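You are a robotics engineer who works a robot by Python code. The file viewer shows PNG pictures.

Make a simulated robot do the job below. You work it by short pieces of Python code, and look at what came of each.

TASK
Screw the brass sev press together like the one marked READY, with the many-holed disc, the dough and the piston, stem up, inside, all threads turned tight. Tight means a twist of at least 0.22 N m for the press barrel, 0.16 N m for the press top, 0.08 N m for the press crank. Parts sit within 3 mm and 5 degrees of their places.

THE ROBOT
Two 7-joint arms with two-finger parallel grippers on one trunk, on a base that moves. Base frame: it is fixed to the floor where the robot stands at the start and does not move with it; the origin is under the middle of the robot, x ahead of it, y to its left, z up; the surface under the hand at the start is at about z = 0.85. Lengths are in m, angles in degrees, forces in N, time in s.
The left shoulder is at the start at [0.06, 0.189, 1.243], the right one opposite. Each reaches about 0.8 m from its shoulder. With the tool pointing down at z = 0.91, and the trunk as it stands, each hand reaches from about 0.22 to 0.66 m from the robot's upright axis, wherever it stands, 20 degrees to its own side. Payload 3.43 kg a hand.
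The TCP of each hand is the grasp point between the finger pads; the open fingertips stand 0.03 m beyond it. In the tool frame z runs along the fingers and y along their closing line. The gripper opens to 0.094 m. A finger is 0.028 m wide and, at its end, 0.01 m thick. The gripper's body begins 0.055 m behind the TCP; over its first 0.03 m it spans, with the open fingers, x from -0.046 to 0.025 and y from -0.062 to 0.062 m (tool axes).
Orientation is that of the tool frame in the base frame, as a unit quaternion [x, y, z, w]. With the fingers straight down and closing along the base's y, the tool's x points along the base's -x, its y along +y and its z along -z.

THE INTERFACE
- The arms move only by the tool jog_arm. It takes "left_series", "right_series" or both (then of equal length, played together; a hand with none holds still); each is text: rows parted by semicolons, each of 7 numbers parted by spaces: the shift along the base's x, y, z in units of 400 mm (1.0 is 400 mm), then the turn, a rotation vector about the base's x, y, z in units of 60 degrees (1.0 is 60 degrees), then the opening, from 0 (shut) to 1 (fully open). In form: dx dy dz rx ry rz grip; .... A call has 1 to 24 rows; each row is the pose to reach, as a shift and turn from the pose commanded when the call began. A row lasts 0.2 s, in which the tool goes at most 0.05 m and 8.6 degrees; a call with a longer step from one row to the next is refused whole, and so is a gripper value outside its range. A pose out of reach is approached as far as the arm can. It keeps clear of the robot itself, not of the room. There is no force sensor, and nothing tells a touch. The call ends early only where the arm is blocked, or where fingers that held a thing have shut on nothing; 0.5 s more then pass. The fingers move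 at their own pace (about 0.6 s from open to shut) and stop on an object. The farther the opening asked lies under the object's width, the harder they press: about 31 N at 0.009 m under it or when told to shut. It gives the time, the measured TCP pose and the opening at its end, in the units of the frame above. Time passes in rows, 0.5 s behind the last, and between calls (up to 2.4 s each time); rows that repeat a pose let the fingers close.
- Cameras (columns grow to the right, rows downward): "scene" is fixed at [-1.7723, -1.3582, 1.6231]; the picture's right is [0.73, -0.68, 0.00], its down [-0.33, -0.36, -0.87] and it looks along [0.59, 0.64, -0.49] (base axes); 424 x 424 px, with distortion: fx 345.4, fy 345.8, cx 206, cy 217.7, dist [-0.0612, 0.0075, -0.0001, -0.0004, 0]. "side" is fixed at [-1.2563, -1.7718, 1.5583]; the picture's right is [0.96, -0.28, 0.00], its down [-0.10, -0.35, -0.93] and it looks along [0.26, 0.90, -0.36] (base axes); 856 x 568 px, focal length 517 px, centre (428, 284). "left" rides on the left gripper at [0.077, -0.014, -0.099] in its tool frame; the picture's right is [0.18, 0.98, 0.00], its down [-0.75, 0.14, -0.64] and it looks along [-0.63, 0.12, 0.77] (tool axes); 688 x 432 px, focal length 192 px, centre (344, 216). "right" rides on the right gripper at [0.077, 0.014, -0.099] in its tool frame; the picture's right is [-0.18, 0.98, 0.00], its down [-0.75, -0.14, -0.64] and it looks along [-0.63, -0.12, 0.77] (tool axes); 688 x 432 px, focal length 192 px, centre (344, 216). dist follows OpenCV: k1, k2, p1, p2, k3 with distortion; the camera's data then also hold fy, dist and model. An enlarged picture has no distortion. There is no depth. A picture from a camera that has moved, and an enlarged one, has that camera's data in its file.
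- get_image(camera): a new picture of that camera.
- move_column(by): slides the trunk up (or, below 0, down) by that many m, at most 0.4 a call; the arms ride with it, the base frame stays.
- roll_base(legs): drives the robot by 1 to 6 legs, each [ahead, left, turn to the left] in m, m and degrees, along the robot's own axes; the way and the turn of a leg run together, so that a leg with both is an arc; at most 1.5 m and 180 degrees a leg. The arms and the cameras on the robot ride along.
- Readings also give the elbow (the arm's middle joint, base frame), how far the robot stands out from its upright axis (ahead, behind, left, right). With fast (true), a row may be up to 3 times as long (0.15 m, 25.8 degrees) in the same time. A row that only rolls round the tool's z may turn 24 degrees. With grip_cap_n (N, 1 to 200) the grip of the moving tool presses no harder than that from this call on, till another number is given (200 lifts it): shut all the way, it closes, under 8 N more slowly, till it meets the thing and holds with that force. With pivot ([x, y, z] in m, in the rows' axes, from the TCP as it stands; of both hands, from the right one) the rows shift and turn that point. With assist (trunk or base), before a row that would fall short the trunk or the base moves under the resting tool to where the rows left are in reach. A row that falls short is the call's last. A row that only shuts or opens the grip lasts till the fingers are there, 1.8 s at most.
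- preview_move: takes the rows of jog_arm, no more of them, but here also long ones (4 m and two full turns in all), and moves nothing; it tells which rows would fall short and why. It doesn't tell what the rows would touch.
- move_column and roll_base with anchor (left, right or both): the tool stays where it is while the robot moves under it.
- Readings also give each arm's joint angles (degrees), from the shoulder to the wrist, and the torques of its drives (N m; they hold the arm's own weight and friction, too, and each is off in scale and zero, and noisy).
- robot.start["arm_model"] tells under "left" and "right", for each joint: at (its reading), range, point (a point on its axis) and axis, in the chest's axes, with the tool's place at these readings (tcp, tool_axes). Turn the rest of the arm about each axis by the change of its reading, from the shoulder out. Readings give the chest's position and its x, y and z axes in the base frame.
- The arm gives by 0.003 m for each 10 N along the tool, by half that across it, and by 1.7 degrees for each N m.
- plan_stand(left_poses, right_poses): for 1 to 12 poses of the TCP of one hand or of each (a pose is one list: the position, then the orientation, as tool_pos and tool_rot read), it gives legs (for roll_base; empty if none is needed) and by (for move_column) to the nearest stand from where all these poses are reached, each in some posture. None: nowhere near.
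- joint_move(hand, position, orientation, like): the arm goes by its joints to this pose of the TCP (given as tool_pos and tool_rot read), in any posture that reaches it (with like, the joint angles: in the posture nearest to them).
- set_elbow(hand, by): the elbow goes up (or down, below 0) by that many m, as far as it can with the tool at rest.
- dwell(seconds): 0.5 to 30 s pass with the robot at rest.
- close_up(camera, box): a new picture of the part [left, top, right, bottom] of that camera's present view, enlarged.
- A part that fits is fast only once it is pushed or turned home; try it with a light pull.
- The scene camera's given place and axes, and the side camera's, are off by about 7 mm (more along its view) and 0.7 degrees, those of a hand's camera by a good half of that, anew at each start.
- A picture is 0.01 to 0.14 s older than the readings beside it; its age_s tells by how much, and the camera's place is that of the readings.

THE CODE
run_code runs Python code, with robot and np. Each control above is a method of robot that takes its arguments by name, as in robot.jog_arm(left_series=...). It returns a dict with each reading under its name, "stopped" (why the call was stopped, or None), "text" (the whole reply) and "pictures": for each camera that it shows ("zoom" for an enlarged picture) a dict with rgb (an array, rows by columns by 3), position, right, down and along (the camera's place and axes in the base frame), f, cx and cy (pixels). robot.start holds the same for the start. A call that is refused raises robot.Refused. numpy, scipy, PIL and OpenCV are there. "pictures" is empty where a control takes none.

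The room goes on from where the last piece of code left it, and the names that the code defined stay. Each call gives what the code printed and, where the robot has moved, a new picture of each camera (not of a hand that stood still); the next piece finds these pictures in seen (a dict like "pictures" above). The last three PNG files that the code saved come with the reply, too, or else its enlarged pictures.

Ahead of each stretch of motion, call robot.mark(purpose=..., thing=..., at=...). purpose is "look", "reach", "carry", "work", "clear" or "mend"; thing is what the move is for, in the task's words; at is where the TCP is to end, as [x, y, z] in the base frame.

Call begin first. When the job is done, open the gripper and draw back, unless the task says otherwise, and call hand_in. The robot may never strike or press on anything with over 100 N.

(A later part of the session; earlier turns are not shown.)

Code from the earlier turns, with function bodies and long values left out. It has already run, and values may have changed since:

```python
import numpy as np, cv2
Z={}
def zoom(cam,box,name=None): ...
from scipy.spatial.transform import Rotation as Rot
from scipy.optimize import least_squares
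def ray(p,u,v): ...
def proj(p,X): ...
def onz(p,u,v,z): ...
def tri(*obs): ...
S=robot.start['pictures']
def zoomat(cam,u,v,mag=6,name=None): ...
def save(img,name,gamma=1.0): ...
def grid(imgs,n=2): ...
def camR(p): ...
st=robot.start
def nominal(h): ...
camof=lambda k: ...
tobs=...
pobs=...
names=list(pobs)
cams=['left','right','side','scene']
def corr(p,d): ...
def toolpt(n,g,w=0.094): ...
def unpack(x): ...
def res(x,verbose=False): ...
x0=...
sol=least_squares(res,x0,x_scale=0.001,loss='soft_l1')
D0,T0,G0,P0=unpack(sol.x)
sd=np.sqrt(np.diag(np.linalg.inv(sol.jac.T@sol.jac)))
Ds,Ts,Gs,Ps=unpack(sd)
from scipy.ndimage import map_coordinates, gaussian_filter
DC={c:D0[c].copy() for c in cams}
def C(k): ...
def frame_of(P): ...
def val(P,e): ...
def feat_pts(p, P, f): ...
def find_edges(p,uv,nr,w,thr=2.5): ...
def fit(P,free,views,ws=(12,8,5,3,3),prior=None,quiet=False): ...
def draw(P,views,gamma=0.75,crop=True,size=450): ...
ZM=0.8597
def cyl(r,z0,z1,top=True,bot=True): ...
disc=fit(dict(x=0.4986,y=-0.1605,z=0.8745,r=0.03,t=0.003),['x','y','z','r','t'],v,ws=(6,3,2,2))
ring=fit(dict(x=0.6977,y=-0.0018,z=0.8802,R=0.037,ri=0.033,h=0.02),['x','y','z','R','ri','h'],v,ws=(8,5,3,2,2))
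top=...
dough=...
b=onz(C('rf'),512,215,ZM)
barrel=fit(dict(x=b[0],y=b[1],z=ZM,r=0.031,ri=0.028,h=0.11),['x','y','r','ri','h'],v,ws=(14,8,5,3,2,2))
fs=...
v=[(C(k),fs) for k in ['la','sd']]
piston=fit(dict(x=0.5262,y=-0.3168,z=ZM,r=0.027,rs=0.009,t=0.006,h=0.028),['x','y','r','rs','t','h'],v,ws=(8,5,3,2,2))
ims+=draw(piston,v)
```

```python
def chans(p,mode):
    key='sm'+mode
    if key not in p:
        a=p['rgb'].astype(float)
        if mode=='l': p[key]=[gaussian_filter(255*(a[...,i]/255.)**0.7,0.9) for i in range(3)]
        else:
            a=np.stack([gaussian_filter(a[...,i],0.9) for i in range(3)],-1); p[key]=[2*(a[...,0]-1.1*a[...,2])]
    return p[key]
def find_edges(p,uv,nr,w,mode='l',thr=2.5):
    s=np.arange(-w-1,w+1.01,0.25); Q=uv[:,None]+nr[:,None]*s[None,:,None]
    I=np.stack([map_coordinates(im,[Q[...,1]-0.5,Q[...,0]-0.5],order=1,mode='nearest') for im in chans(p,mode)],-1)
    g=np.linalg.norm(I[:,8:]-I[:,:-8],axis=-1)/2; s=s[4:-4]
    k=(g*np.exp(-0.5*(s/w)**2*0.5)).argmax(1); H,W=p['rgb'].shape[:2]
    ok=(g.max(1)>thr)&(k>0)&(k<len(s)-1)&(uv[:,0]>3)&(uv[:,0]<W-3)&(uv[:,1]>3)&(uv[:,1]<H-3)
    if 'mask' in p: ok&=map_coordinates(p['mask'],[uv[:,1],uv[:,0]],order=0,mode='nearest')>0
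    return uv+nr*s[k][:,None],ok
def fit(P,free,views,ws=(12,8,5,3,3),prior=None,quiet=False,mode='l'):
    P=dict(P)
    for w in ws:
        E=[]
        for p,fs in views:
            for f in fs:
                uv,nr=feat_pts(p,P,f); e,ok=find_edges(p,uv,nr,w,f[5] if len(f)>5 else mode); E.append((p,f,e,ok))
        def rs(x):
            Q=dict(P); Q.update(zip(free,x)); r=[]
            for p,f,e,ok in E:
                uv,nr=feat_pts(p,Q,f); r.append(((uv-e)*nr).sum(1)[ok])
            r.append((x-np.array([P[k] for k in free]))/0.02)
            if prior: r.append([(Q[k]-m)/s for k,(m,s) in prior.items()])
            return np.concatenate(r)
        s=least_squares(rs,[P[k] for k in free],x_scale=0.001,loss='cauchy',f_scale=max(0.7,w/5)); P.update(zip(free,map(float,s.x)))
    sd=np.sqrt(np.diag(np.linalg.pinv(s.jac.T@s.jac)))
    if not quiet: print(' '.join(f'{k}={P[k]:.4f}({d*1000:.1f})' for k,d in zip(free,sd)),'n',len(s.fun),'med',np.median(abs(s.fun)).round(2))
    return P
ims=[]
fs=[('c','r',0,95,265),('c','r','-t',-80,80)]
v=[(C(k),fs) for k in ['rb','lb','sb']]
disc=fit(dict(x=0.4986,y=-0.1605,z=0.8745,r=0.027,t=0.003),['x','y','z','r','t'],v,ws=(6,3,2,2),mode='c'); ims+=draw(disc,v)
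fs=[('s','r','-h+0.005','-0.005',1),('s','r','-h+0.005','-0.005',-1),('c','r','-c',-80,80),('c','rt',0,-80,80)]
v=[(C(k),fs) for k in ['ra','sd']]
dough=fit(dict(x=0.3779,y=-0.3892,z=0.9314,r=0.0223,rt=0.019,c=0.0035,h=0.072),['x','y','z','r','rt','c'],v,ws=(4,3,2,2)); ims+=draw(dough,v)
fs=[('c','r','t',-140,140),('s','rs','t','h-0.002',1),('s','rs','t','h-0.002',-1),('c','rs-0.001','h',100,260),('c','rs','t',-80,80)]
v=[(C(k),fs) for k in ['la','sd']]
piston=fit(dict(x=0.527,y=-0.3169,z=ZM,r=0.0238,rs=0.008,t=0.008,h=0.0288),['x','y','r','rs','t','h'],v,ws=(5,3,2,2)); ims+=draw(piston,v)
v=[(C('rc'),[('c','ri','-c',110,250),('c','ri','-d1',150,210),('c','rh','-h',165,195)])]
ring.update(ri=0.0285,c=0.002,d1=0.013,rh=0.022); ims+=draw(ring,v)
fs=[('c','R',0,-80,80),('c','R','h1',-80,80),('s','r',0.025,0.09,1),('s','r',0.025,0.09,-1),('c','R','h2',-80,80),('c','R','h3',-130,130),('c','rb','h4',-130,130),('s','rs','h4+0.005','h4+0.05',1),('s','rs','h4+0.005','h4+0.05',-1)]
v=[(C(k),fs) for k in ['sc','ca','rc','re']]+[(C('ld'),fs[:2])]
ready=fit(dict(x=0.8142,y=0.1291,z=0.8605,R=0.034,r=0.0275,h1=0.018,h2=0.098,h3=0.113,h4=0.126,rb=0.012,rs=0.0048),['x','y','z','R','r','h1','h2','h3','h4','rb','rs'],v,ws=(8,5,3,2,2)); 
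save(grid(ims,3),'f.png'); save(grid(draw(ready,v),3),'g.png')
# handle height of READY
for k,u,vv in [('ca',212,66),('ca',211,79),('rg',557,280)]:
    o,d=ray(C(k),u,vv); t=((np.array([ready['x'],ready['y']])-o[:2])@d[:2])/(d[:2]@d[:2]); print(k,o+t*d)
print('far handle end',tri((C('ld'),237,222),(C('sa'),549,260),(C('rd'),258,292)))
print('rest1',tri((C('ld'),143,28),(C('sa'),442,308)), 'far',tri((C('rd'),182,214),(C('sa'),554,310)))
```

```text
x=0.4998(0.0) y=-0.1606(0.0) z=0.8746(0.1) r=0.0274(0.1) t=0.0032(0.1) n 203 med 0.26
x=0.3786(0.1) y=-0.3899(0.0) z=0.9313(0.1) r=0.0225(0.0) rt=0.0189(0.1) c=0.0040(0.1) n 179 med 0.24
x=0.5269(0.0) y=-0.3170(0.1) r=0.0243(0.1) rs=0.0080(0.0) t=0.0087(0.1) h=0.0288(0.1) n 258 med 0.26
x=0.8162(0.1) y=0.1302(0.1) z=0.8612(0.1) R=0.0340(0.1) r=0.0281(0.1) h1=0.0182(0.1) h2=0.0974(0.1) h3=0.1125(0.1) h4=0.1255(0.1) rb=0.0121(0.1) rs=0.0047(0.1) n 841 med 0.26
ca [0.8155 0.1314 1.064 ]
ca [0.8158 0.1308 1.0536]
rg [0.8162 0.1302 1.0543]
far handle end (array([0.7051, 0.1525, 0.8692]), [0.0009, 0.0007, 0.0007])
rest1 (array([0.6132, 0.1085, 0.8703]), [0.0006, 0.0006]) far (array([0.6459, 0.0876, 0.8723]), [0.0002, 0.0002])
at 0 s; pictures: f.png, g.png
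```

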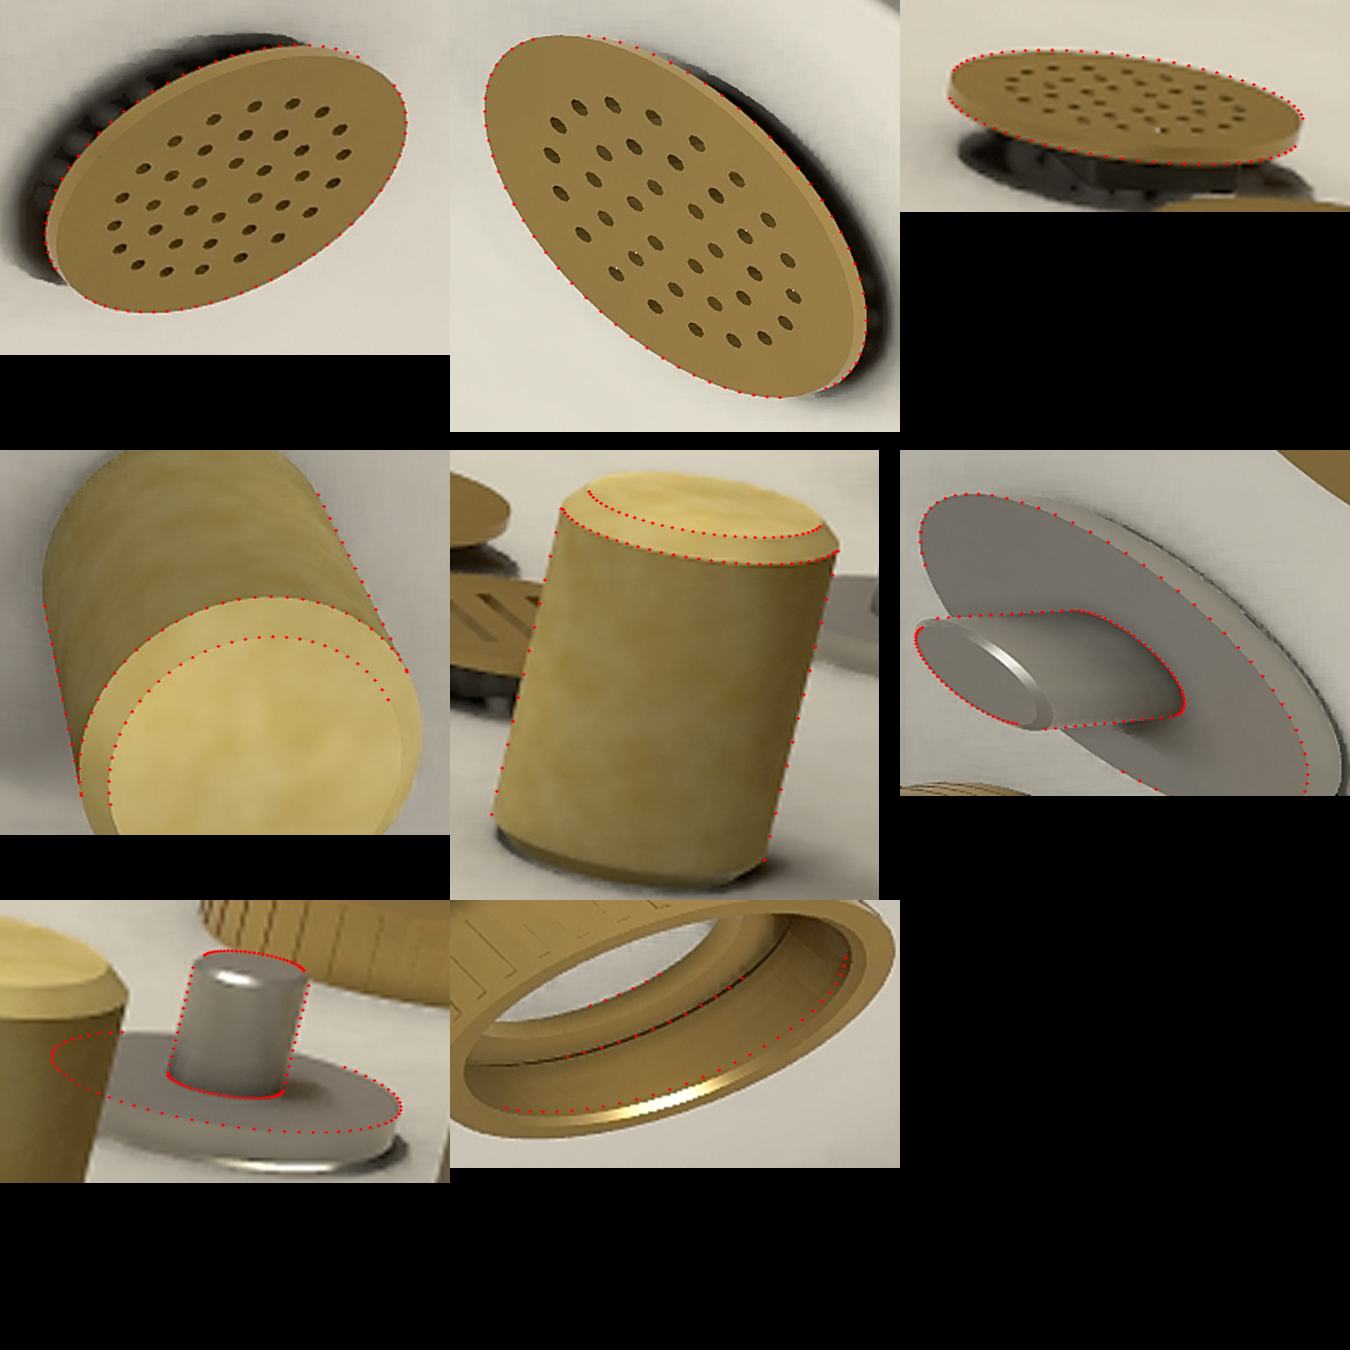

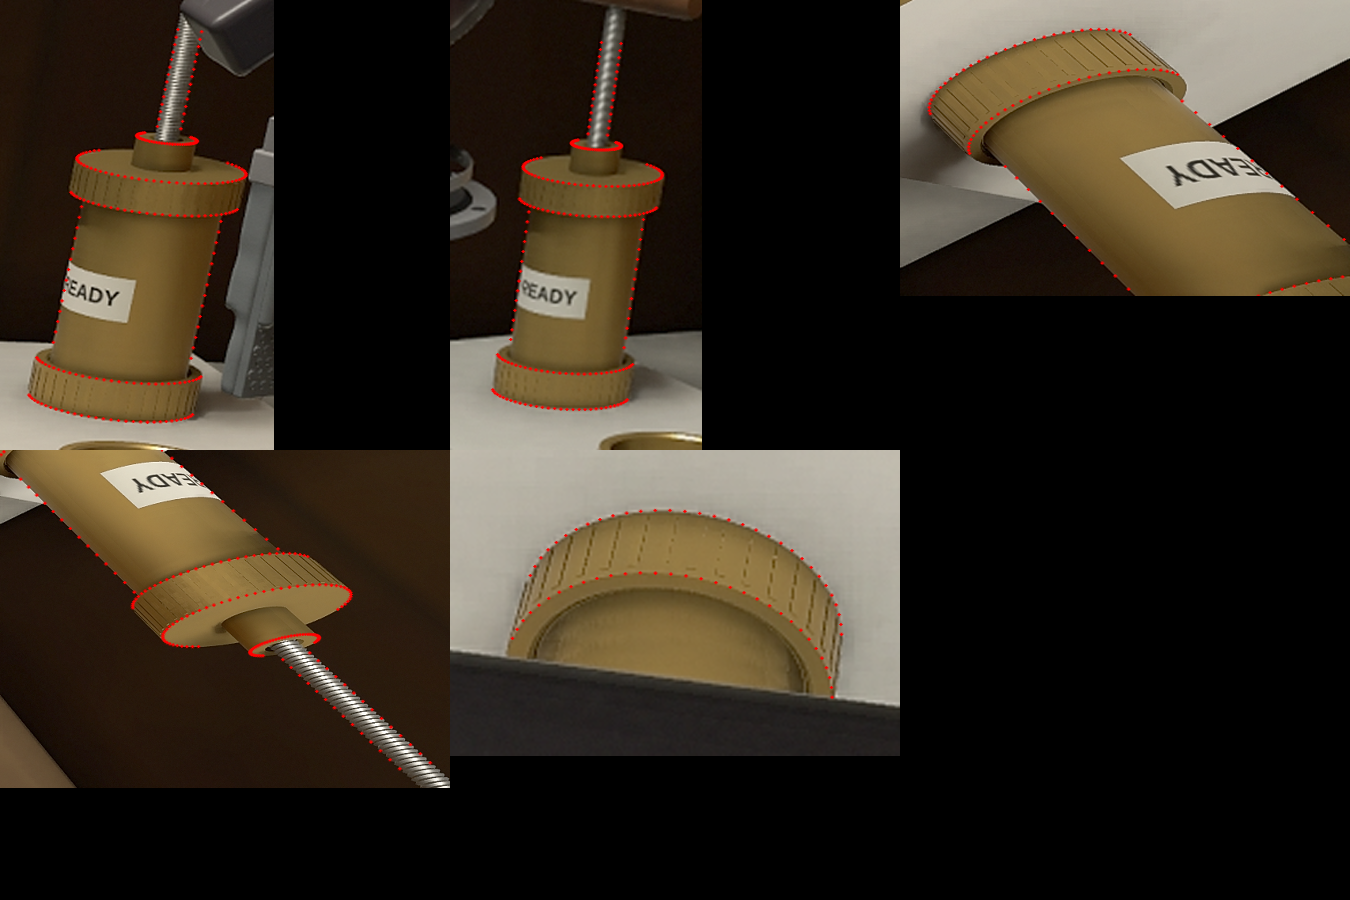

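```python
AM=robot.start['arm_model']
def fk(h,q,pts=False):
    m=AM[h]; R=np.eye(3); t=np.zeros(3); J=[]
    for i in range(7):
        a=np.array(m['axis'][i]); a=a/np.linalg.norm(a); p=np.array(m['point'][i]); J.append(R@p+t)
        Ri=Rot.from_rotvec(a*np.radians(q[i]-m['at'][i])).as_matrix()
        t=t+R@(p-Ri@p); R=R@Ri
    T=R@np.array(m['tcp'])+t; Rt=R@np.array(m['tool_axes']).T
    return (T,Rt,np.array(J)) if pts else (T,Rt)
def ik(h,X,Rm,base,cz=1.2417,q0=None,n=12):
    Rb=Rot.from_euler('z',base[2],degrees=True).as_matrix(); Xc=Rb.T@(np.array(X)-[base[0],base[1],cz]); Rc=Rb.T@Rm
    lo,hi=np.array(AM[h]['range']).T; mid=(lo+hi)/2; out=[]; rng=np.random.default_rng(0)
    def r(q):
        T,Rt=fk(h,q); return np.concatenate([(T-Xc)*1000,Rot.from_matrix(Rt@Rc.T).as_rotvec()*200,0.5*((q-mid)/(hi-lo)*2)**3])
    for k in range(n):
        s=least_squares(r,np.clip(q0,lo+1,hi-1) if (q0 is not None and k==0) else rng.uniform(lo+5,hi-5),bounds=(lo,hi),max_nfev=60)
        if np.linalg.norm(s.fun[:6])<1 and not any(abs(s.x-o)[4:].max()<25 for o in out): out.append(s.x)
    return [o.round(0) for o in out]
TH=np.radians(-26); EU=np.array([np.cos(TH),np.sin(TH),0]); EV=np.array([-np.sin(TH),np.cos(TH),0]); EZ=np.array([0,0,1.])
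def uv2(u,v,z=0): return u*EU+v*EV+z*EZ
def Rdown(yaw): return Rot.from_euler('z',yaw,degrees=True).as_matrix()@np.diag([-1.,1,-1])
def Rside(az,tilt):
    a,t=np.radians([az,tilt]); z=np.array([np.cos(a)*np.cos(t),np.sin(a)*np.cos(t),-np.sin(t)]); x=np.array([np.cos(a)*np.sin(t),np.sin(a)*np.sin(t),np.cos(t)])
    return np.stack([x,np.cross(z,x),z],1)
rc=np.array([ring['x'],ring['y'],0.883])
for bu,bv,hd in [(0.13,0.2,-26),(0.12,0.22,-20)]:
    base=list(uv2(bu,bv)[:2])+[hd]; print('base',np.array(base))
    for d in [200,210,220]:
        Rm=Rside(d-180-26,20); print(' hold',d,ik('left',rc-0.02*Rm[:,2],Rm,base,n=8))
    for n,X in [('ring',[*rc[:2],0.91]),('barrel on',[*rc[:2],0.98]),('dough over',[*rc[:2],1.07]),('crank',[*rc[:2],1.11]),('dough',[.3786,-.39,0.94]),('barrel',[.585,-.367,1.03]),('disc',[.5,-.16,0.9])]:
        print(' ',n,ik('right',X,Rdown(-26),base,q0=AM['right']['at'],n=1))
# where is the camera body
p=C('sg'); im=np.ascontiguousarray((255*(p['rgb']/255.)**0.6).astype(np.uint8))
Tp=np.array(st['right_tool_pos'])+T0['right'][:3]; Rt=Rdown(0)
def box(im,p,c,Rm,hs,col=(255,0,0)):
    V=np.array([[i,j,k] for i in(-1,1) for j in(-1,1) for k in(-1,1)]); U=proj(p,c+(V*hs)@Rm.T)
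    for i in range(8):
        for j in range(i):
            if abs(V[i]-V[j]).sum()==2: cv2.line(im,tuple(U[i].astype(int)),tuple(U[j].astype(int)),col,1,cv2.LINE_AA)
box(im,p,S['right']['position'],camR(S['right']),np.array([0.002]*3),(0,255,0))
box(im,p,S['right']['position']-0.012*S['right']['along'],camR(S['right']),np.array([0.014,0.014,0.011]))
box(im,p,Tp+Rt@[0,0,-0.08],Rt,np.array([0.025,0.062,0.025]),(255,255,0))
box(im,p,Tp+Rt@[0,-0.055,-0.0125],Rt,np.array([0.015,0.008,0.0425]),(0,255,255))
save(im,'f.png')
```

```text
base [  0.2045   0.1228 -26.    ]
 hold 200 [array([-32.,  46.,  85.,  40.,  55., -65., 172.]), array([ -32.,   82.,    8.,  104.,   49.,  -78., -169.])]
 hold 210 [array([-36.,  52.,  75.,  42.,  70., -66., 168.])]
 hold 220 [array([-38.,  57.,  71.,  35.,  85., -67., 161.])]
  ring [array([-34.,  76.,   2.,  57.,   0.,  45.,  34.])]
  barrel on [array([-34.,  66.,   2.,  63.,   0.,  49.,  34.])]
  dough over []
  crank []
  dough [array([ 31.,  46.,  17., 101.,  -0.,  16., -31.])]
  barrel [array([ 10.,  55.,   3.,  75.,   0.,  48., -10.])]
  disc [array([-11.,  44.,  30., 100.,   0.,   7.,  10.])]
base [  0.2043   0.1451 -20.    ]
 hold 200 [array([-39.,  53.,  74.,  41.,  58., -63., 169.])]
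 hold 210 [array([-42.,  57.,  70.,  34.,  74., -64., 161.])]
 hold 220 [array([-44.,  64.,  61.,  31.,  88., -67., 154.])]
  ring [array([-26.,  70.,   5.,  66.,   0.,  39.,  32.])]
  barrel on [array([-26.,  61.,   4.,  71.,   0.,  44.,  32.])]
  dough over [array([-26.,  52.,   1.,  74.,   0.,  53.,  32.])]
  crank []
  dough [array([ 42.,  47.,  16., 100.,  -0.,  17., -35.])]
  barrel [array([ 19.,  54.,   3.,  76.,   0.,  47., -13.])]
  disc [array([ -0.,  41.,  34., 100.,   0.,   5.,   6.])]
at 0 s; pictures: f.png
```

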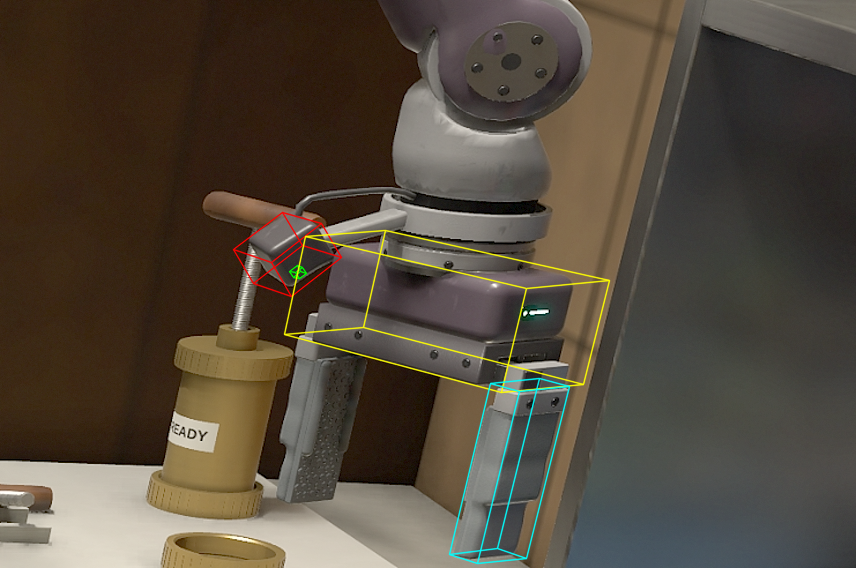

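```python
hc=np.array([0.6642,0.1716,0.870]); tip=P0['tip']; dsh=(hc-tip)/np.linalg.norm(hc-tip)
zc=-EZ-(-EZ@dsh)*dsh; zc/=np.linalg.norm(zc); Rcr=np.stack([dsh,np.cross(zc,dsh),zc],1); Xcr=hc-0.058*dsh-0.023*zc
for bu,bv,hd,cz in [(0.19,0.2,-26,1.2417),(0.2,0.24,-20,1.2417),(0.2,0.24,-20,1.29)]:
    base=list(uv2(bu,bv)[:2])+[hd]; print('base',np.array(base),cz)
    Rm=Rside(115-180-26,20); print(' hold',ik('left',rc-0.02*Rm[:,2],Rm,base,cz,n=8))
    print(' pick crank',ik('left',Xcr,Rcr,base,cz,n=8))
    for d in [125,140]:
      Rm=Rside(d-180-26,0); print(' hand over',d,ik('left',[*(rc-0.02*Rm[:,2])[:2],1.035],Rm,base,cz,n=6),ik('left',[*(rc-0.02*Rm[:,2])[:2],0.935],Rm,base,cz,n=6))
    for n,X in [('ring',[*rc[:2],0.91]),('barrel on',[*rc[:2],0.98]),('dough over',[*rc[:2],1.07]),('crank',[*rc[:2],1.12]),('dough',[.3786,-.39,0.94]),('dough up',[.3786,-.39,1.03]),('barrel',[.585,-.367,1.03]),('disc',[.5,-.16,0.9])]:
        print(' ',n,ik('right',X,Rdown(-26),base,cz,q0=AM['right']['at'],n=1))
```

```text
base [  0.2584   0.0965 -26.    ] 1.2417
 hold [array([  21.,   51.,   75.,   44.,  -89.,  -69., -169.]), array([ 21.,  83.,   5., 100., -83., -71., 171.])]
 pick crank [array([  11.,   15.,   74.,   82.,   49.,   18., -148.]), array([ 11.,  39.,  34., 110., -85., -14., -16.])]
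 hand over 125 [array([  22.,   24.,   87.,   61.,  -77.,  -88., -172.]), array([ 22.,  66.,  13., 116., -78., -93., 166.])] [array([  22.,   51.,   88.,   32.,  -77.,  -88., -172.]), array([ 22.,  87.,   7., 102., -78., -93., 164.])]
 hand over 140 [array([  17.,   54.,   36.,  111.,  -59., -102.,  162.])] [array([  17.,   84.,   18.,  104.,  -60., -104.,  158.])]
  ring [array([-38.,  65.,   7.,  74.,   0.,  33.,  38.])]
  barrel on [array([-38.,  56.,   7.,  79.,   0.,  39.,  38.])]
  dough over [array([-38.,  47.,   3.,  82.,   0.,  48.,  38.])]
  crank [array([-38.,  44.,  -3.,  83.,   0.,  55.,  38.])]
  dough [array([ 37.,  35.,  31., 105.,  -0.,   9., -37.])]
  dough up [array([ 37.,  23.,  22., 114.,  -0.,  21., -37.])]
  barrel [array([ 11.,  44.,   6.,  92.,   0.,  37., -11.])]
  disc [array([-13.,  31.,  48., 101.,  29.,   0., -15.])]
base [  0.285   0.128 -20.   ] 1.2417
 hold [array([   6.,   51.,   75.,   44.,  -81.,  -68., -170.]), array([  6.,  83.,   5., 101., -74., -72., 171.])]
 pick crank [array([  -4.,   15.,   73.,   81.,   53.,   18., -143.]), array([ -4.,  39.,  35., 109., -81., -14., -11.])]
 hand over 125 [array([   6.,   22.,   90.,   59.,  -68.,  -87., -172.]), array([  6.,  64.,  16., 115., -68., -96., 166.])] [array([   6.,   51.,   91.,   30.,  -68.,  -87., -172.]), array([  6.,  87.,   8., 102., -68., -96., 165.])]
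 hand over 140 [array([  -1.,   47.,   48.,  103.,  -46., -103.,  167.])] [array([  -1.,   79.,   27.,   98.,  -47., -107.,  163.])]
  ring [array([-29.,  57.,  14.,  86.,   0.,  23.,  35.])]
  barrel on [array([-29.,  47.,  12.,  92.,   0.,  29.,  35.])]
  dough over [array([-29.,  38.,   5.,  97.,   0.,  40.,  35.])]
  crank [array([-29.,  33.,   4.,  96.,   0.,  48.,  35.])]
  dough [array([ 52.,  37.,  28., 104.,  -0.,  11., -46.])]
  dough up [array([ 52.,  25.,  20., 113.,  -0.,  22., -46.])]
  barrel [array([ 24.,  42.,   7.,  96.,   0.,  34., -18.])]
  disc [array([  2.,  29.,  50., 108.,  -0.,  -7.,   4.])]
base [  0.285   0.128 -20.   ] 1.29
 hold [array([   6.,   64.,   72.,   33.,  -81.,  -68., -169.]), array([  6.,  92.,   4.,  91., -75., -72., 172.])]
 pick crank [array([  -4.,   24.,   79.,   70.,   59.,   16., -150.]), array([ -4.,  48.,  37., 102., -68., -15., -24.])]
 hand over 125 [array([   6.,   35.,   93.,   44.,  -68.,  -87., -172.]), array([  6.,  76.,  11., 110., -68., -96., 164.])] [array([   6.,   67.,   83.,   21.,  -68.,  -87., -172.]), array([  6.,  96.,   7.,  92., -68., -96., 166.])]
 hand over 140 [array([  -1.,   62.,   39.,  101.,  -47., -105.,  164.])] [array([  -1.,   91.,   20.,   92.,  -47., -106.,  163.])]
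  ring [array([-29.,  63.,  16.,  80.,   0.,  21.,  35.])]
  barrel on [array([-29.,  54.,  13.,  89.,   0.,  25.,  35.])]
  dough over [array([-29.,  43.,   8.,  96.,   0.,  34.,  35.])]
  crank [array([-29.,  38.,   5.,  97.,   0.,  40.,  35.])]
  dough [array([ 52.,  45.,  30.,  99.,  -0.,   6., -46.])]
  dough up [array([ 52.,  31.,  25., 109.,  -0.,  15., -46.])]
  barrel [array([ 24.,  47.,  10.,  94.,   0.,  29., -18.])]
  disc [array([  2.,  40.,  51., 100.,  -0., -11.,   4.])]
at 0 s; pictures: none, as the robot has not moved
```

```python
for bu,bv,hd,cz in [(0.16,0.2,0,1.2417),(0.13,0.24,0,1.2417),(0.12,0.24,10,1.2417),(0.10,0.28,10,1.2417)]:
    base=list(uv2(bu,bv)[:2])+[hd]; print('base',np.array(base),cz)
    Rm=Rside(115-180-26,20); print(' hold',ik('left',rc-0.02*Rm[:,2],Rm,base,cz,q0=[0,70,30,60,-90,-70,-160],n=1))
    print(' pick crank',ik('left',Xcr,Rcr,base,cz,n=5))
    for d in [115,130]:
      Rm=Rside(d-180-26,0); print(' hand over',d,[ik('left',[*(rc-0.02*Rm[:,2])[:2],z],Rm,base,cz,q0=[0,60,30,60,-90,-90,-160],n=1) for z in (1.06,0.935)])
    for n,X in [('ring',[*rc[:2],0.91]),('crank',[*rc[:2],1.13]),('dough',[.3786,-.39,0.94]),('dough up',[.3786,-.39,1.03]),('barrel',[.585,-.367,1.03]),('disc',[.5,-.16,0.9])]:
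        print(' ',n,ik('right',X,Rdown(-26),base,cz,q0=AM['right']['at'],n=1))
```

```text
base [0.2315 0.1096 0.    ] 1.2417
 hold [array([ -12.,   71.,   50.,   31.,  -90.,  -67., -150.])]
 pick crank [array([ -19.,   40.,   45.,   74.,   32.,   27., -126.]), array([ -19.,   59.,    6.,  100., -138.,  -21.,   43.])]
 hand over 115 [[array([ -10.,   45.,   63.,   41.,  -82.,  -85., -149.])], [array([ -10.,   78.,   46.,   30.,  -82.,  -86., -153.])]]
 hand over 130 [[array([ -13.,   34.,   72.,   51.,  -65.,  -80., -160.])], [array([ -13.,   66.,   65.,   30.,  -65.,  -81., -162.])]]
  ring [array([-11.,  53.,  20.,  86.,   0.,  22.,  37.])]
  crank [array([-11.,  31.,   3.,  99.,   0.,  47.,  37.])]
  dough [array([ 74.,  34.,  32., 105.,  -0.,   9., -48.])]
  dough up [array([ 74.,  23.,  23., 115.,  -0.,  20., -48.])]
  barrel [array([ 44.,  39.,   9., 100.,  -0.,  32., -18.])]
  disc [array([ 21.,  27.,  53., 110.,  -0.,  -9.,   5.])]
base [0.2221 0.1587 0.    ] 1.2417
 hold [array([ -18.,   77.,   41.,   32.,  -86.,  -64., -147.])]
 pick crank [array([ -25.,   50.,   28.,   78.,   32.,   27., -120.]), array([ -25.,   61.,    6.,   93., -144.,  -24.,   56.])]
 hand over 115 [[array([ -16.,   49.,   61.,   34.,  -78.,  -81., -145.])], [array([ -16.,   83.,   36.,   31.,  -77.,  -83., -151.])]]
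 hand over 130 [[array([ -19.,   37.,   71.,   45.,  -60.,  -76., -157.])], [array([ -19.,   70.,   58.,   29.,  -59.,  -78., -161.])]]
  ring [array([-4., 56., 14., 89.,  0., 21., 30.])]
  crank [array([-4., 31.,  3., 98.,  0., 48., 30.])]
  dough [array([ 75.,  45.,  19., 102.,  -0.,  15., -49.])]
  dough up [array([ 75.,  33.,  13., 108.,  -0.,  26., -49.])]
  barrel [array([ 48.,  46.,   6.,  90.,  -0.,  39., -22.])]
  disc [array([ 31.,  22.,  61.,  97., -27.,   0.,  23.])]
base [ 0.2131  0.1631 10.    ] 1.2417
 hold [array([ -28.,   92.,   15.,   35.,  -90.,  -64., -140.])]
 pick crank [array([ -34.,   62.,   13.,   75.,   26.,   33., -114.]), array([ -34.,   65.,    7.,   79., -153.,  -32.,   65.])]
 hand over 115 [[array([ -26.,   62.,   43.,   34.,  -79.,  -80., -140.])], [array([ -26.,  100.,    9.,   32.,  -78.,  -81., -143.])]]
 hand over 130 [[array([ -29.,   47.,   64.,   35.,  -62.,  -72., -150.])], [array([ -29.,   81.,   41.,   30.,  -60.,  -75., -156.])]]
  ring [array([ 8., 54., 15., 95.,  0., 17., 28.])]
  crank [array([  8.,  27.,   4., 104.,   0.,  45.,  28.])]
  dough [array([ 89.,  47.,  16., 100.,  -0.,  17., -52.])]
  dough up [array([ 89.,  35.,  11., 106.,  -0.,  28., -53.])]
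  barrel [array([ 62.,  45.,   6.,  90.,  -0.,  38., -25.])]
  disc [array([ 47.,  29.,  50., 107.,   0.,  -6., -11.])]
base [ 0.2126  0.2078 10.    ] 1.2417
 hold [array([ -32.,  100.,    6.,   32.,  -88.,  -61., -135.])]
 pick crank [array([ -39.,   67.,    8.,   72.,   25.,   35., -107.]), array([ -39.,   68.,    7.,   72., -155.,  -35.,   73.])]
 hand over 115 [[array([ -31.,   67.,   36.,   34.,  -75.,  -77., -139.])], [array([ -31.,  109.,   -0.,   27.,  -75.,  -76., -138.])]]
 hand over 130 [[array([ -34.,   51.,   59.,   33.,  -58.,  -68., -150.])], [array([ -34.,   85.,   33.,   31.,  -56.,  -71., -155.])]]
  ring [array([15., 54., 15., 95.,  0., 17., 21.])]
  crank [array([ 15.,  27.,   4., 104.,   0.,  45.,  21.])]
  dough [array([ 90.,  53.,  11.,  91.,  -0.,  25., -54.])]
  dough up [array([ 90.,  42.,   7.,  96.,  -0.,  34., -54.])]
  barrel [array([ 65.,  52.,   4.,  80.,  -0.,  45., -29.])]
  disc [array([ 54.,  30.,  50., 101., -29.,   0.,  11.])]
at 0 s; pictures: none, as the robot has not moved
```

```python
def tuv(X): return np.array([X@EU,X@EV,X[2]])
Lc=corr(S['left'],DC['left']); Sc=corr(S['side'],DC['side']); Cc=corr(S['scene'],DC['scene']); Rc=corr(S['right'],DC['right'])
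print('wall/floor',tuv(onz(Lc,400,80,0)),tuv(onz(Lc,465,0,0)),tuv(onz(Sc,440,354,0)),tuv(onz(Sc,700,379,0)),tuv(onz(Cc,285,217,0)))
print('shelf post top', tuv(tri((Sc,804,160),(Cc,372,90))[0]), 'blue', tuv(tri((Sc,782,254),(Cc,360,143))[0]))
RC=np.array([ring['x'],ring['y'],0.883]); AZ=115-180-26
Rh=Rside(AZ,20); hold=RC-0.02*Rh[:,2]; back=-np.array([np.cos(np.radians(AZ)),np.sin(np.radians(AZ)),0])
pre=hold+0.035*back+0.08*EZ; print(pre,tuv(pre),'wrist',tuv(pre-0.205*Rh[:,2]))
q1=ik('left',pre,Rh,[0.23,0.11,0],q0=[0,70,30,60,-90,-70,-160],n=1); print(q1)
q0=np.array(st['left_joint angles'])
for s in np.linspace(0,1,9):
    T,Rt,J=fk('left',q0+(q1[0]-q0)*s,True); print(round(s,2),T+[0,0,1.2417],tuv(T+[0,0,1.2417]),Rt[:,2],Rt[:,0])
```

```text
wall/floor [0.1992 0.6313 0.    ] [-0.1647  0.6437  0.    ] [-0.7712  0.6567  0.    ] [0.7154 0.6019 0.    ] [0.6165 0.6049 0.    ]
shelf post top [ 0.528 -0.308  1.327] blue [ 0.5485 -0.2749  1.0045]
[0.7027 0.0544 0.9698] [0.6077 0.3569 0.9698] wrist [0.5263 0.5315 1.04  ]
[array([  -7.,   49.,   64.,   36.,  -96.,  -70., -147.])]
0.0 [0.4744 0.1816 1.14  ] [0.3468 0.3712 1.14  ] [ 0.003  -0.0008 -1.    ] [-1.      0.0001 -0.003 ]
0.12 [0.5397 0.198  1.1127] [0.3983 0.4145 1.1127] [ 0.2333  0.108  -0.9664] [-0.8609  0.4851 -0.1536]
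0.25 [0.5986 0.1926 1.0927] [0.4536 0.4356 1.0927] [ 0.4546  0.1122 -0.8836] [-0.4755  0.8694 -0.1343]
0.38 [0.6426 0.1648 1.0754] [0.5053 0.4298 1.0754] [ 0.6277  0.0068 -0.7784] [0.0354 0.9987 0.0373]
0.5 [0.6637 0.1187 1.0567] [0.5445 0.3976 1.0567] [ 0.7149 -0.1881 -0.6735] [0.4904 0.8215 0.2911]
0.62 [0.6563 0.063  1.035 ] [0.5622 0.3443 1.035 ] [ 0.6894 -0.4316 -0.5817] [0.7243 0.4212 0.5459]
0.75 [0.6188 0.0087 1.0109] [0.5524 0.2791 1.0109] [ 0.544  -0.6709 -0.504 ] [ 0.6654 -0.0211  0.7462]
0.88 [ 0.5548 -0.0332  0.9873] [0.5132 0.2134 0.9873] [ 0.2941 -0.8536 -0.43  ] [ 0.3692 -0.3135  0.8749]
1.0 [ 0.4722 -0.0542  0.9685] [0.4482 0.1582 0.9685] [-0.0222 -0.939  -0.3431] [-0.0104 -0.343   0.9393]
at 0 s; pictures: none, as the robot has not moved
```

```python
from scipy.spatial.transform import Slerp
WMAX=0.094
CMD={'left':[np.array(st['left_tool_pos'])+T0['left'][:3],Rdown(0),WMAX],'right':[np.array(st['right_tool_pos'])+T0['right'][:3],Rdown(0),WMAX]}
LOG=[]; last=st
def rows_of(h,poses):
    p0,R0,_=CMD[h]; out=[]; prev=np.zeros(3)
    for p,Rm,w in poses:
        rv=Rot.from_matrix(Rm@R0.T).as_rotvec(); a=np.linalg.norm(rv)
        if a>1e-9: rv=min((rv*(1+k*2*np.pi/a) for k in(-1,0,1)),key=lambda c:np.linalg.norm(c-prev))
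        prev=rv; out.append(' '.join(f'{x:.5f}' for x in [*((p-p0)/0.4),*(np.degrees(rv)/60),min(1,max(0,w/WMAX))]))
    return '; '.join(out)
def steps(h,poses):
    L=[CMD[h]]+list(poses)
    return round(max(np.linalg.norm(a[0]-b[0]) for a,b in zip(L,L[1:])),4),round(max(np.degrees(Rot.from_matrix(a[1]@b[1].T).magnitude()) for a,b in zip(L,L[1:])),1)
def report(r,hands=('left','right')):
    print('t',r['time'],'stopped:',r['stopped'],'chest z',r['chest position'][2])
    for h in hands:
        e=np.degrees((Rot.from_quat(r[h+'_tool_rot'])*Rot.from_matrix(CMD[h][1]).inv()).as_rotvec())
        print(' ',h,np.array(r[h+'_tool_pos']),'err mm',((np.array(r[h+'_tool_pos'])-CMD[h][0])*1000).round(1),'deg',e.round(2),'w',r[h+'_width'],'\n    q',list(map(float,r[h+'_joint angles'])),'tq',list(map(float,r[h+'_joint torques'])))
def play(left=None,right=None,preview=False,quiet=False,**kw):
    global last
    H={h:v for h,v in(('left',left),('right',right)) if v}
    n=max(map(len,H.values())); H={h:list(v)+[v[-1]]*(n-len(v)) for h,v in H.items()}
    assert n<=24,n
    a={h+'_series':rows_of(h,v) for h,v in H.items()}
    if preview:
        print({h:steps(h,v) for h,v in H.items()}); r=robot.preview_move(**a); print(r['text']); return r
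    r=robot.jog_arm(**a,**kw); last=r
    for h,v in H.items(): CMD[h]=[np.array(v[-1][0]),np.array(v[-1][1]),v[-1][2]]
    LOG.append(({h:list(CMD[h]) for h in CMD},{k:v for k,v in r.items() if k!='pictures'}))
    if not quiet or r['stopped']: report(r)
    if r['stopped']: raise RuntimeError(r['text'])
    return r
def ease(n,ramp=0.25):
    t=(np.arange(n)+0.5)/n; v=np.minimum(1,np.minimum(t,1-t)/ramp+0.1); return np.cumsum(v)/v.sum()
def line(a,b,n,ramp=0.25,rv=None):
    if rv is None: rv=Rot.from_matrix(b[1]@a[1].T).as_rotvec()
    return [[a[0]+(b[0]-a[0])*s,Rot.from_rotvec(rv*s).as_matrix()@a[1],a[2]+(b[2]-a[2])*s] for s in ease(n,ramp)]
AZ=117-180-26; Rh=Rside(AZ,20); hold=RC-0.02*Rh[:,2]; back=-np.array([np.cos(np.radians(AZ)),np.sin(np.radians(AZ)),0])
SH=np.array([0.23,0.11,0])
pre=hold+0.025*back+0.075*EZ-[0.02,0,0]
q1=ik('left',pre,Rh,[0.23,0.11,0],q0=[0,70,30,60,-90,-70,-160],n=1)[0]
Ra,Rb=fk('left',q0)[1],fk('left',q1)[1]
ea,eb=Rot.from_matrix(Rdown(0)@Ra.T).as_rotvec(),Rot.from_matrix(Rh@Rb.T).as_rotvec()
Lp=[]
for s in ease(24,0.12):
    T,Rt=fk('left',q0+(q1-q0)*s); Rm=Rot.from_rotvec(ea*(1-s)+eb*s).as_matrix()@Rt
    Lp.append([CMD['left'][0]*(1-s)+(pre-SH)*s+np.sin(np.pi*s)*np.array([0.08,0.0,0]),Rm,WMAX*(1-s)+0.084*s])
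Rp=line(CMD['right'],[np.array([disc['x'],disc['y'],0.955])-SH,Rdown(15),0.07],24)
play(Lp,Rp,preview=True);
```

```text
{'left': (np.float64(0.0184), np.float64(12.4)), 'right': (np.float64(0.011), np.float64(0.8))}
left hand would fall short: row 13, 14, 15, 16, 17, 18, 19, 20, 21, 22, 23, 24 (row 13: joint 3 at its end (1 is at the shoulder); short by 0.014 m and 12.0 degrees; another posture of the arm reaches the last pose; with assist the robot looks for a place from which the rows are in reach)
at 0 s; pictures: scene, side
```

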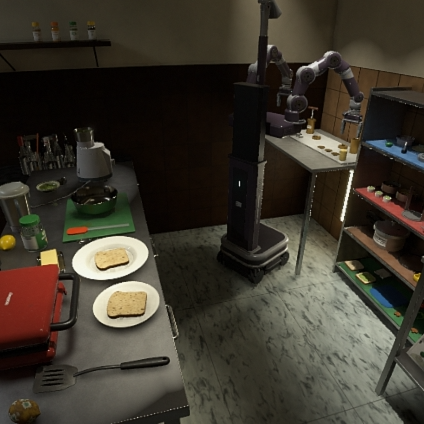

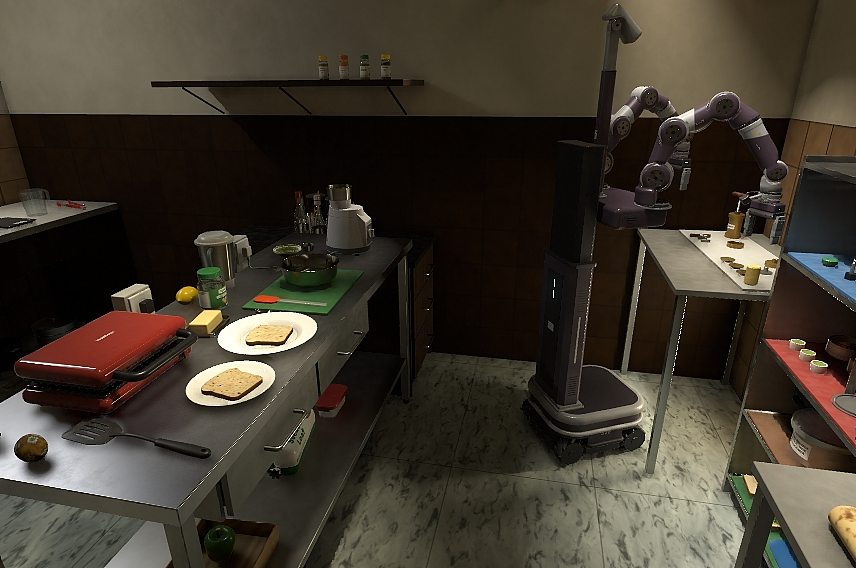

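```python
def sm(s,a,b): 
    t=np.clip((s-a)/(b-a),0,1); return t*t*(3-2*t)
def resample(poses,n,ramp=0.15,wrot=0.005):
    P=np.array([p[0] for p in poses]); Rs=Rot.from_matrix([p[1] for p in poses]); W=np.array([p[2] for p in poses])
    d=np.hypot(np.linalg.norm(np.diff(P,axis=0),axis=1),wrot*np.degrees((Rs[1:]*Rs[:-1].inv()).magnitude()))+1e-9
    c=np.concatenate([[0],np.cumsum(d)]); c/=c[-1]; s=np.clip(ease(n,ramp),0,1); Ri=Slerp(c,Rs)(s).as_matrix()
    return [[np.array([np.interp(t,c,P[:,i]) for i in range(3)]),Ri[k],float(np.interp(t,c,W))] for k,t in enumerate(s)]
Ta,Tb=fk('left',q0)[0],fk('left',q1)[0]
dense=[]
for s in np.linspace(0,1,200):
    w=np.full(7,s); w[5]=1-(1-s)**2; w[4]=np.clip((s-0.3)/0.7,0,1)**1.4
    T,Rt=fk('left',q0+(q1-q0)*w); Rm=Rot.from_rotvec(ea*(1-s)+eb*s).as_matrix()@Rt
    dense.append([T+(CMD['left'][0]-Ta)*(1-s)+(pre-SH-Tb)*s,Rm,WMAX*(1-s)+0.084*s])
Lp=resample(dense,24,0.12)
for p in Lp[::3]: print(p[0],tuv(p[0]))
play(Lp,Rp,preview=True);
```

```text
[0.487  0.1785 1.1367] [0.3595 0.3739 1.1367]
[0.5772 0.1687 1.1227] [0.4448 0.4046 1.1227]
[0.6603 0.153  1.1303] [0.5264 0.4269 1.1303]
[0.695  0.1211 1.1406] [0.5716 0.4135 1.1406]
[0.6859 0.0634 1.1327] [0.5887 0.3577 1.1327]
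[0.6403 0.0004 1.1006] [0.5753 0.281  1.1006]
[ 0.5667 -0.0473  1.0482] [0.5301 0.2059 1.0482]
[ 0.4785 -0.0663  0.9849] [0.4592 0.1502 0.9849]
{'left': (np.float64(0.0374), np.float64(12.9)), 'right': (np.float64(0.011), np.float64(0.8))}
every row is in reach
at 0 s; pictures: scene, side
```

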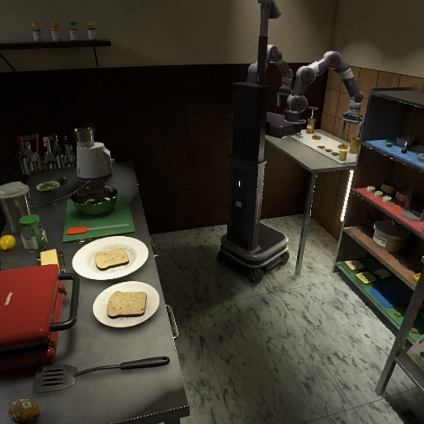

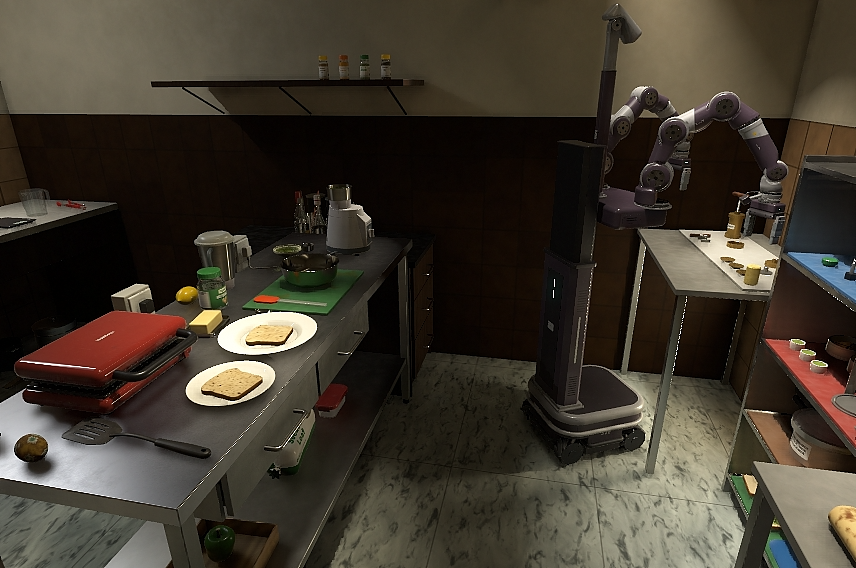

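```python
zoom('side',[500,200,760,490],'sbase'); p=C('sbase')
im=np.ascontiguousarray((255*(p['rgb']/255.)**0.55).astype(np.uint8))
box(im,p,np.array([0,0,0.1]),np.eye(3),np.array([0.23,0.22,0.1]),(255,255,0))
for X in [P0['tabB']+[0.012,-0.04,0],P0['tabA']+[0.04,0.012,0]]:
    box(im,p,np.array([X[0],X[1],0.41]),np.stack([EU,EV,EZ],1),np.array([0.015,0.015,0.41]),(255,0,0))
save(im,'f.png')
```

```text
at 0 s; pictures: f.png
```

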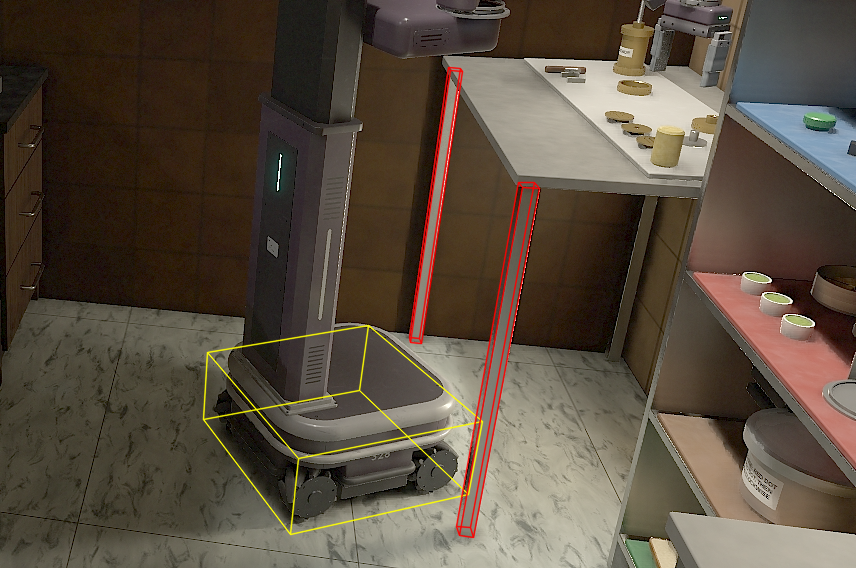

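```python
robot.mark(purpose='reach',thing='many-holed disc (right hand) and bottom ring of the press (left hand)',at=[round(disc['x'],4),round(disc['y'],4),0.955])
r=play(Lp,Rp,fast=True); print(r['text'])
```

```text
t 6.0 stopped: None chest z 1.2382
  left [ 0.4482 -0.0633  0.9639] err mm [-2.8  2.3 -0.9] deg [-0.01 -0.13  0.08] w 0.0849 
    q [-8.8, 59.8, 27.4, 80.6, -84.6, -68.4, -167.3] tq [1.0, -11.11, -10.74, -1.58, 0.4, -1.55, -0.06]
  right [ 0.2659 -0.2695  0.9546] err mm [-3.9  1.1 -0.4] deg [-0.16  0.33 -0.3 ] w 0.071 
    q [21.1, 5.7, 60.2, 111.6, -3.1, 2.6, -32.6] tq [-0.08, -7.17, -6.87, -2.08, 0.02, -0.02, -0.02]
time: 6.0
left_tool_pos: [0.4482, -0.0633, 0.9639]
left_tool_rot: [0.584, -0.574, 0.41, 0.401]
left_width: 0.0849
left_joint angles: [-8.8, 59.8, 27.4, 80.6, -84.6, -68.4, -167.3]
left_joint torques: [1.0, -11.11, -10.74, -1.58, 0.4, -1.55, -0.06]
left_elbow: [0.3543, 0.1444, 1.2896]
right_tool_pos: [0.2659, -0.2695, 0.9546]
right_tool_rot: [-0.128, 0.992, -0.001, -0.003]
right_width: 0.071
right_joint angles: [21.1, 5.7, 60.2, 111.6, -3.1, 2.6, -32.6]
right_joint torques: [-0.08, -7.17, -6.87, -2.08, 0.02, -0.02, -0.02]
right_elbow: [0.2235, -0.2533, 1.4278]
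left joints allow a turn about the tool's z of: [10.0, -340.0]
right joints allow a turn about the tool's z of: [360.0, -300.0]
trunk travel left (down, up): [-0.815, 0.175]
robot x, y, heading: [0.0024, 0.0022, -0.1]
stands out: [0.507, 0.23, 0.263, 0.322]
chest position: [0.0016, -0.0004, 1.2382]
chest axes: [[1.0, 0.0, -0.0014], [0.0, 1.0, 0.0006], [0.0014, -0.0006, 1.0]]
at 6 s; pictures: scene, right, left, side
```

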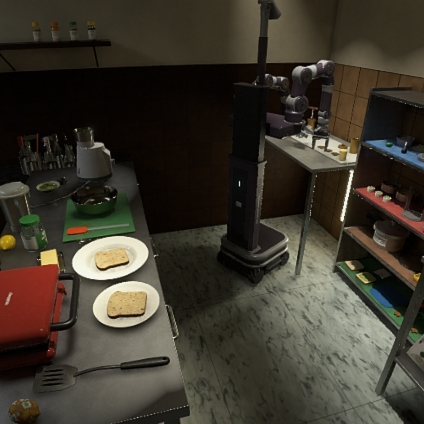

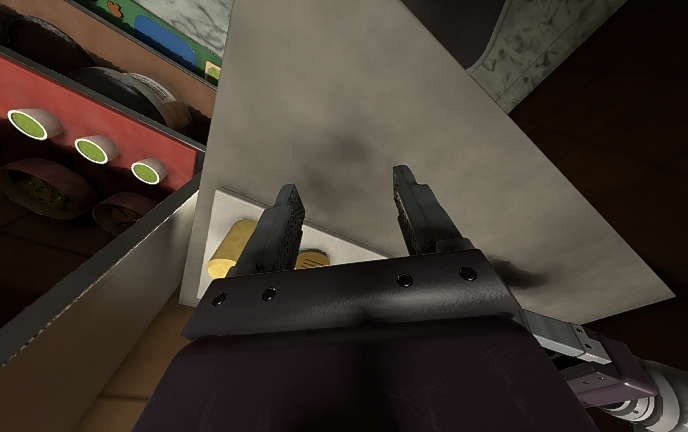

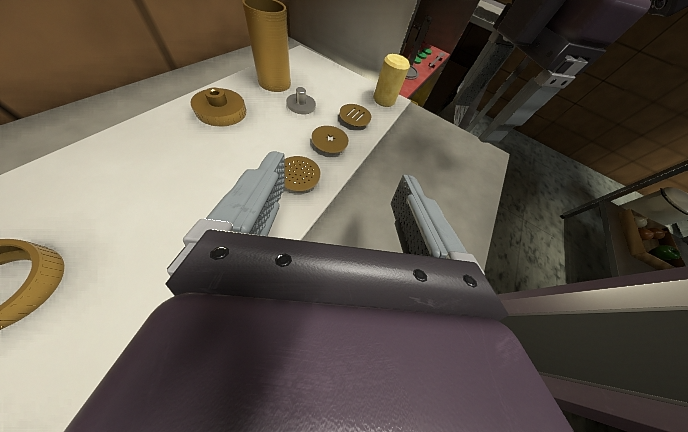

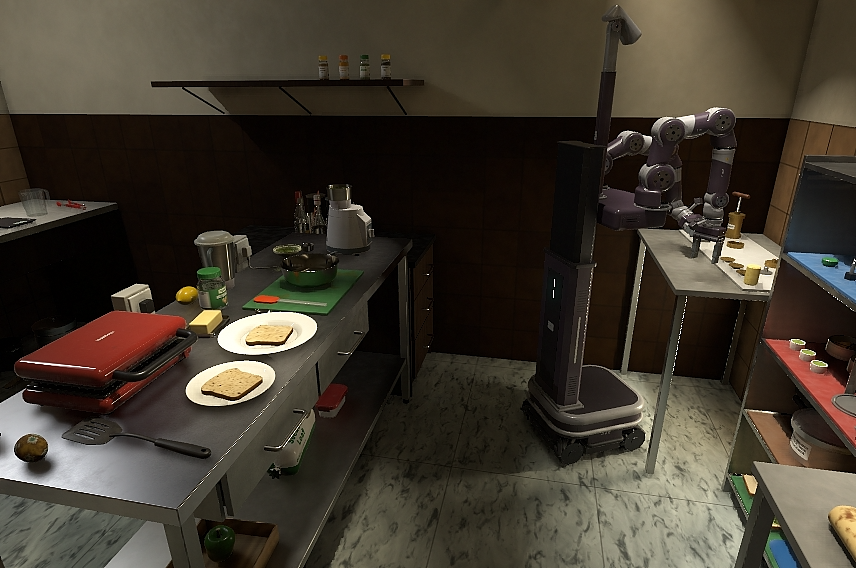

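```python
STATE={0:{k:v for k,v in st.items() if k!='pictures'},1:LOG[-1][1]}
for h in ['left','right']:
    Rt=Rot.from_quat(last[h+'_tool_rot']).as_matrix(); p=seen[h]
    print(h,Rt.T@(p['position']-last[h+'_tool_pos'])); print((Rt.T@camR(p)).T); print((CMD[h][1].T@camR(p)).T)
zoomat('left',270,48,4.4,'l1barrel'); zoomat('left',218,105,6,'l1top'); zoomat('left',325,120,5.5,'l1piston'); zoomat('left',385,85,6,'l1dough'); zoomat('left',300,170,6,'l1disc'); zoomat('left',40,283,4,'l1ring')
zoomat('left',560,70,2.6,'l1grip'); zoomat('right',610,375,3.4,'r1grip'); zoomat('side',705,235,7,'s1grip'); zoomat('scene',315,138,7,'c1grip')
zoomat('right',285,210,6,'r1fa'); zoomat('right',410,190,6,'r1fb'); zoomat('right',245,215,4,'r1mat')
save(grid([Z[k]['rgb'] for k in ['l1barrel','l1top','l1piston','l1ring']]),'f.png',0.8)
save(grid([Z[k]['rgb'] for k in ['l1grip','r1grip']]),'g.png',0.5)
save(grid([Z[k]['rgb'] for k in ['s1grip','c1grip']]),'h.png',0.6)
```

```text
left [ 0.077  -0.0149 -0.0994]
[[ 0.1839  0.9829  0.0005]
 [-0.753   0.1412 -0.6427]
 [-0.6318  0.1178  0.7661]]
[[ 0.1822  0.9833  0.0026]
 [-0.7534  0.1413 -0.6422]
 [-0.6319  0.1151  0.7665]]
right [ 0.076   0.014  -0.0988]
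[[-0.1842  0.9829 -0.0008]
 [-0.7524 -0.1416 -0.6433]
 [-0.6324 -0.1179  0.7656]]
[[-0.1893  0.9819  0.0015]
 [-0.7556 -0.1447 -0.6388]
 [-0.6271 -0.1221  0.7694]]
at 6 s; pictures: f.png, g.png, h.png
```

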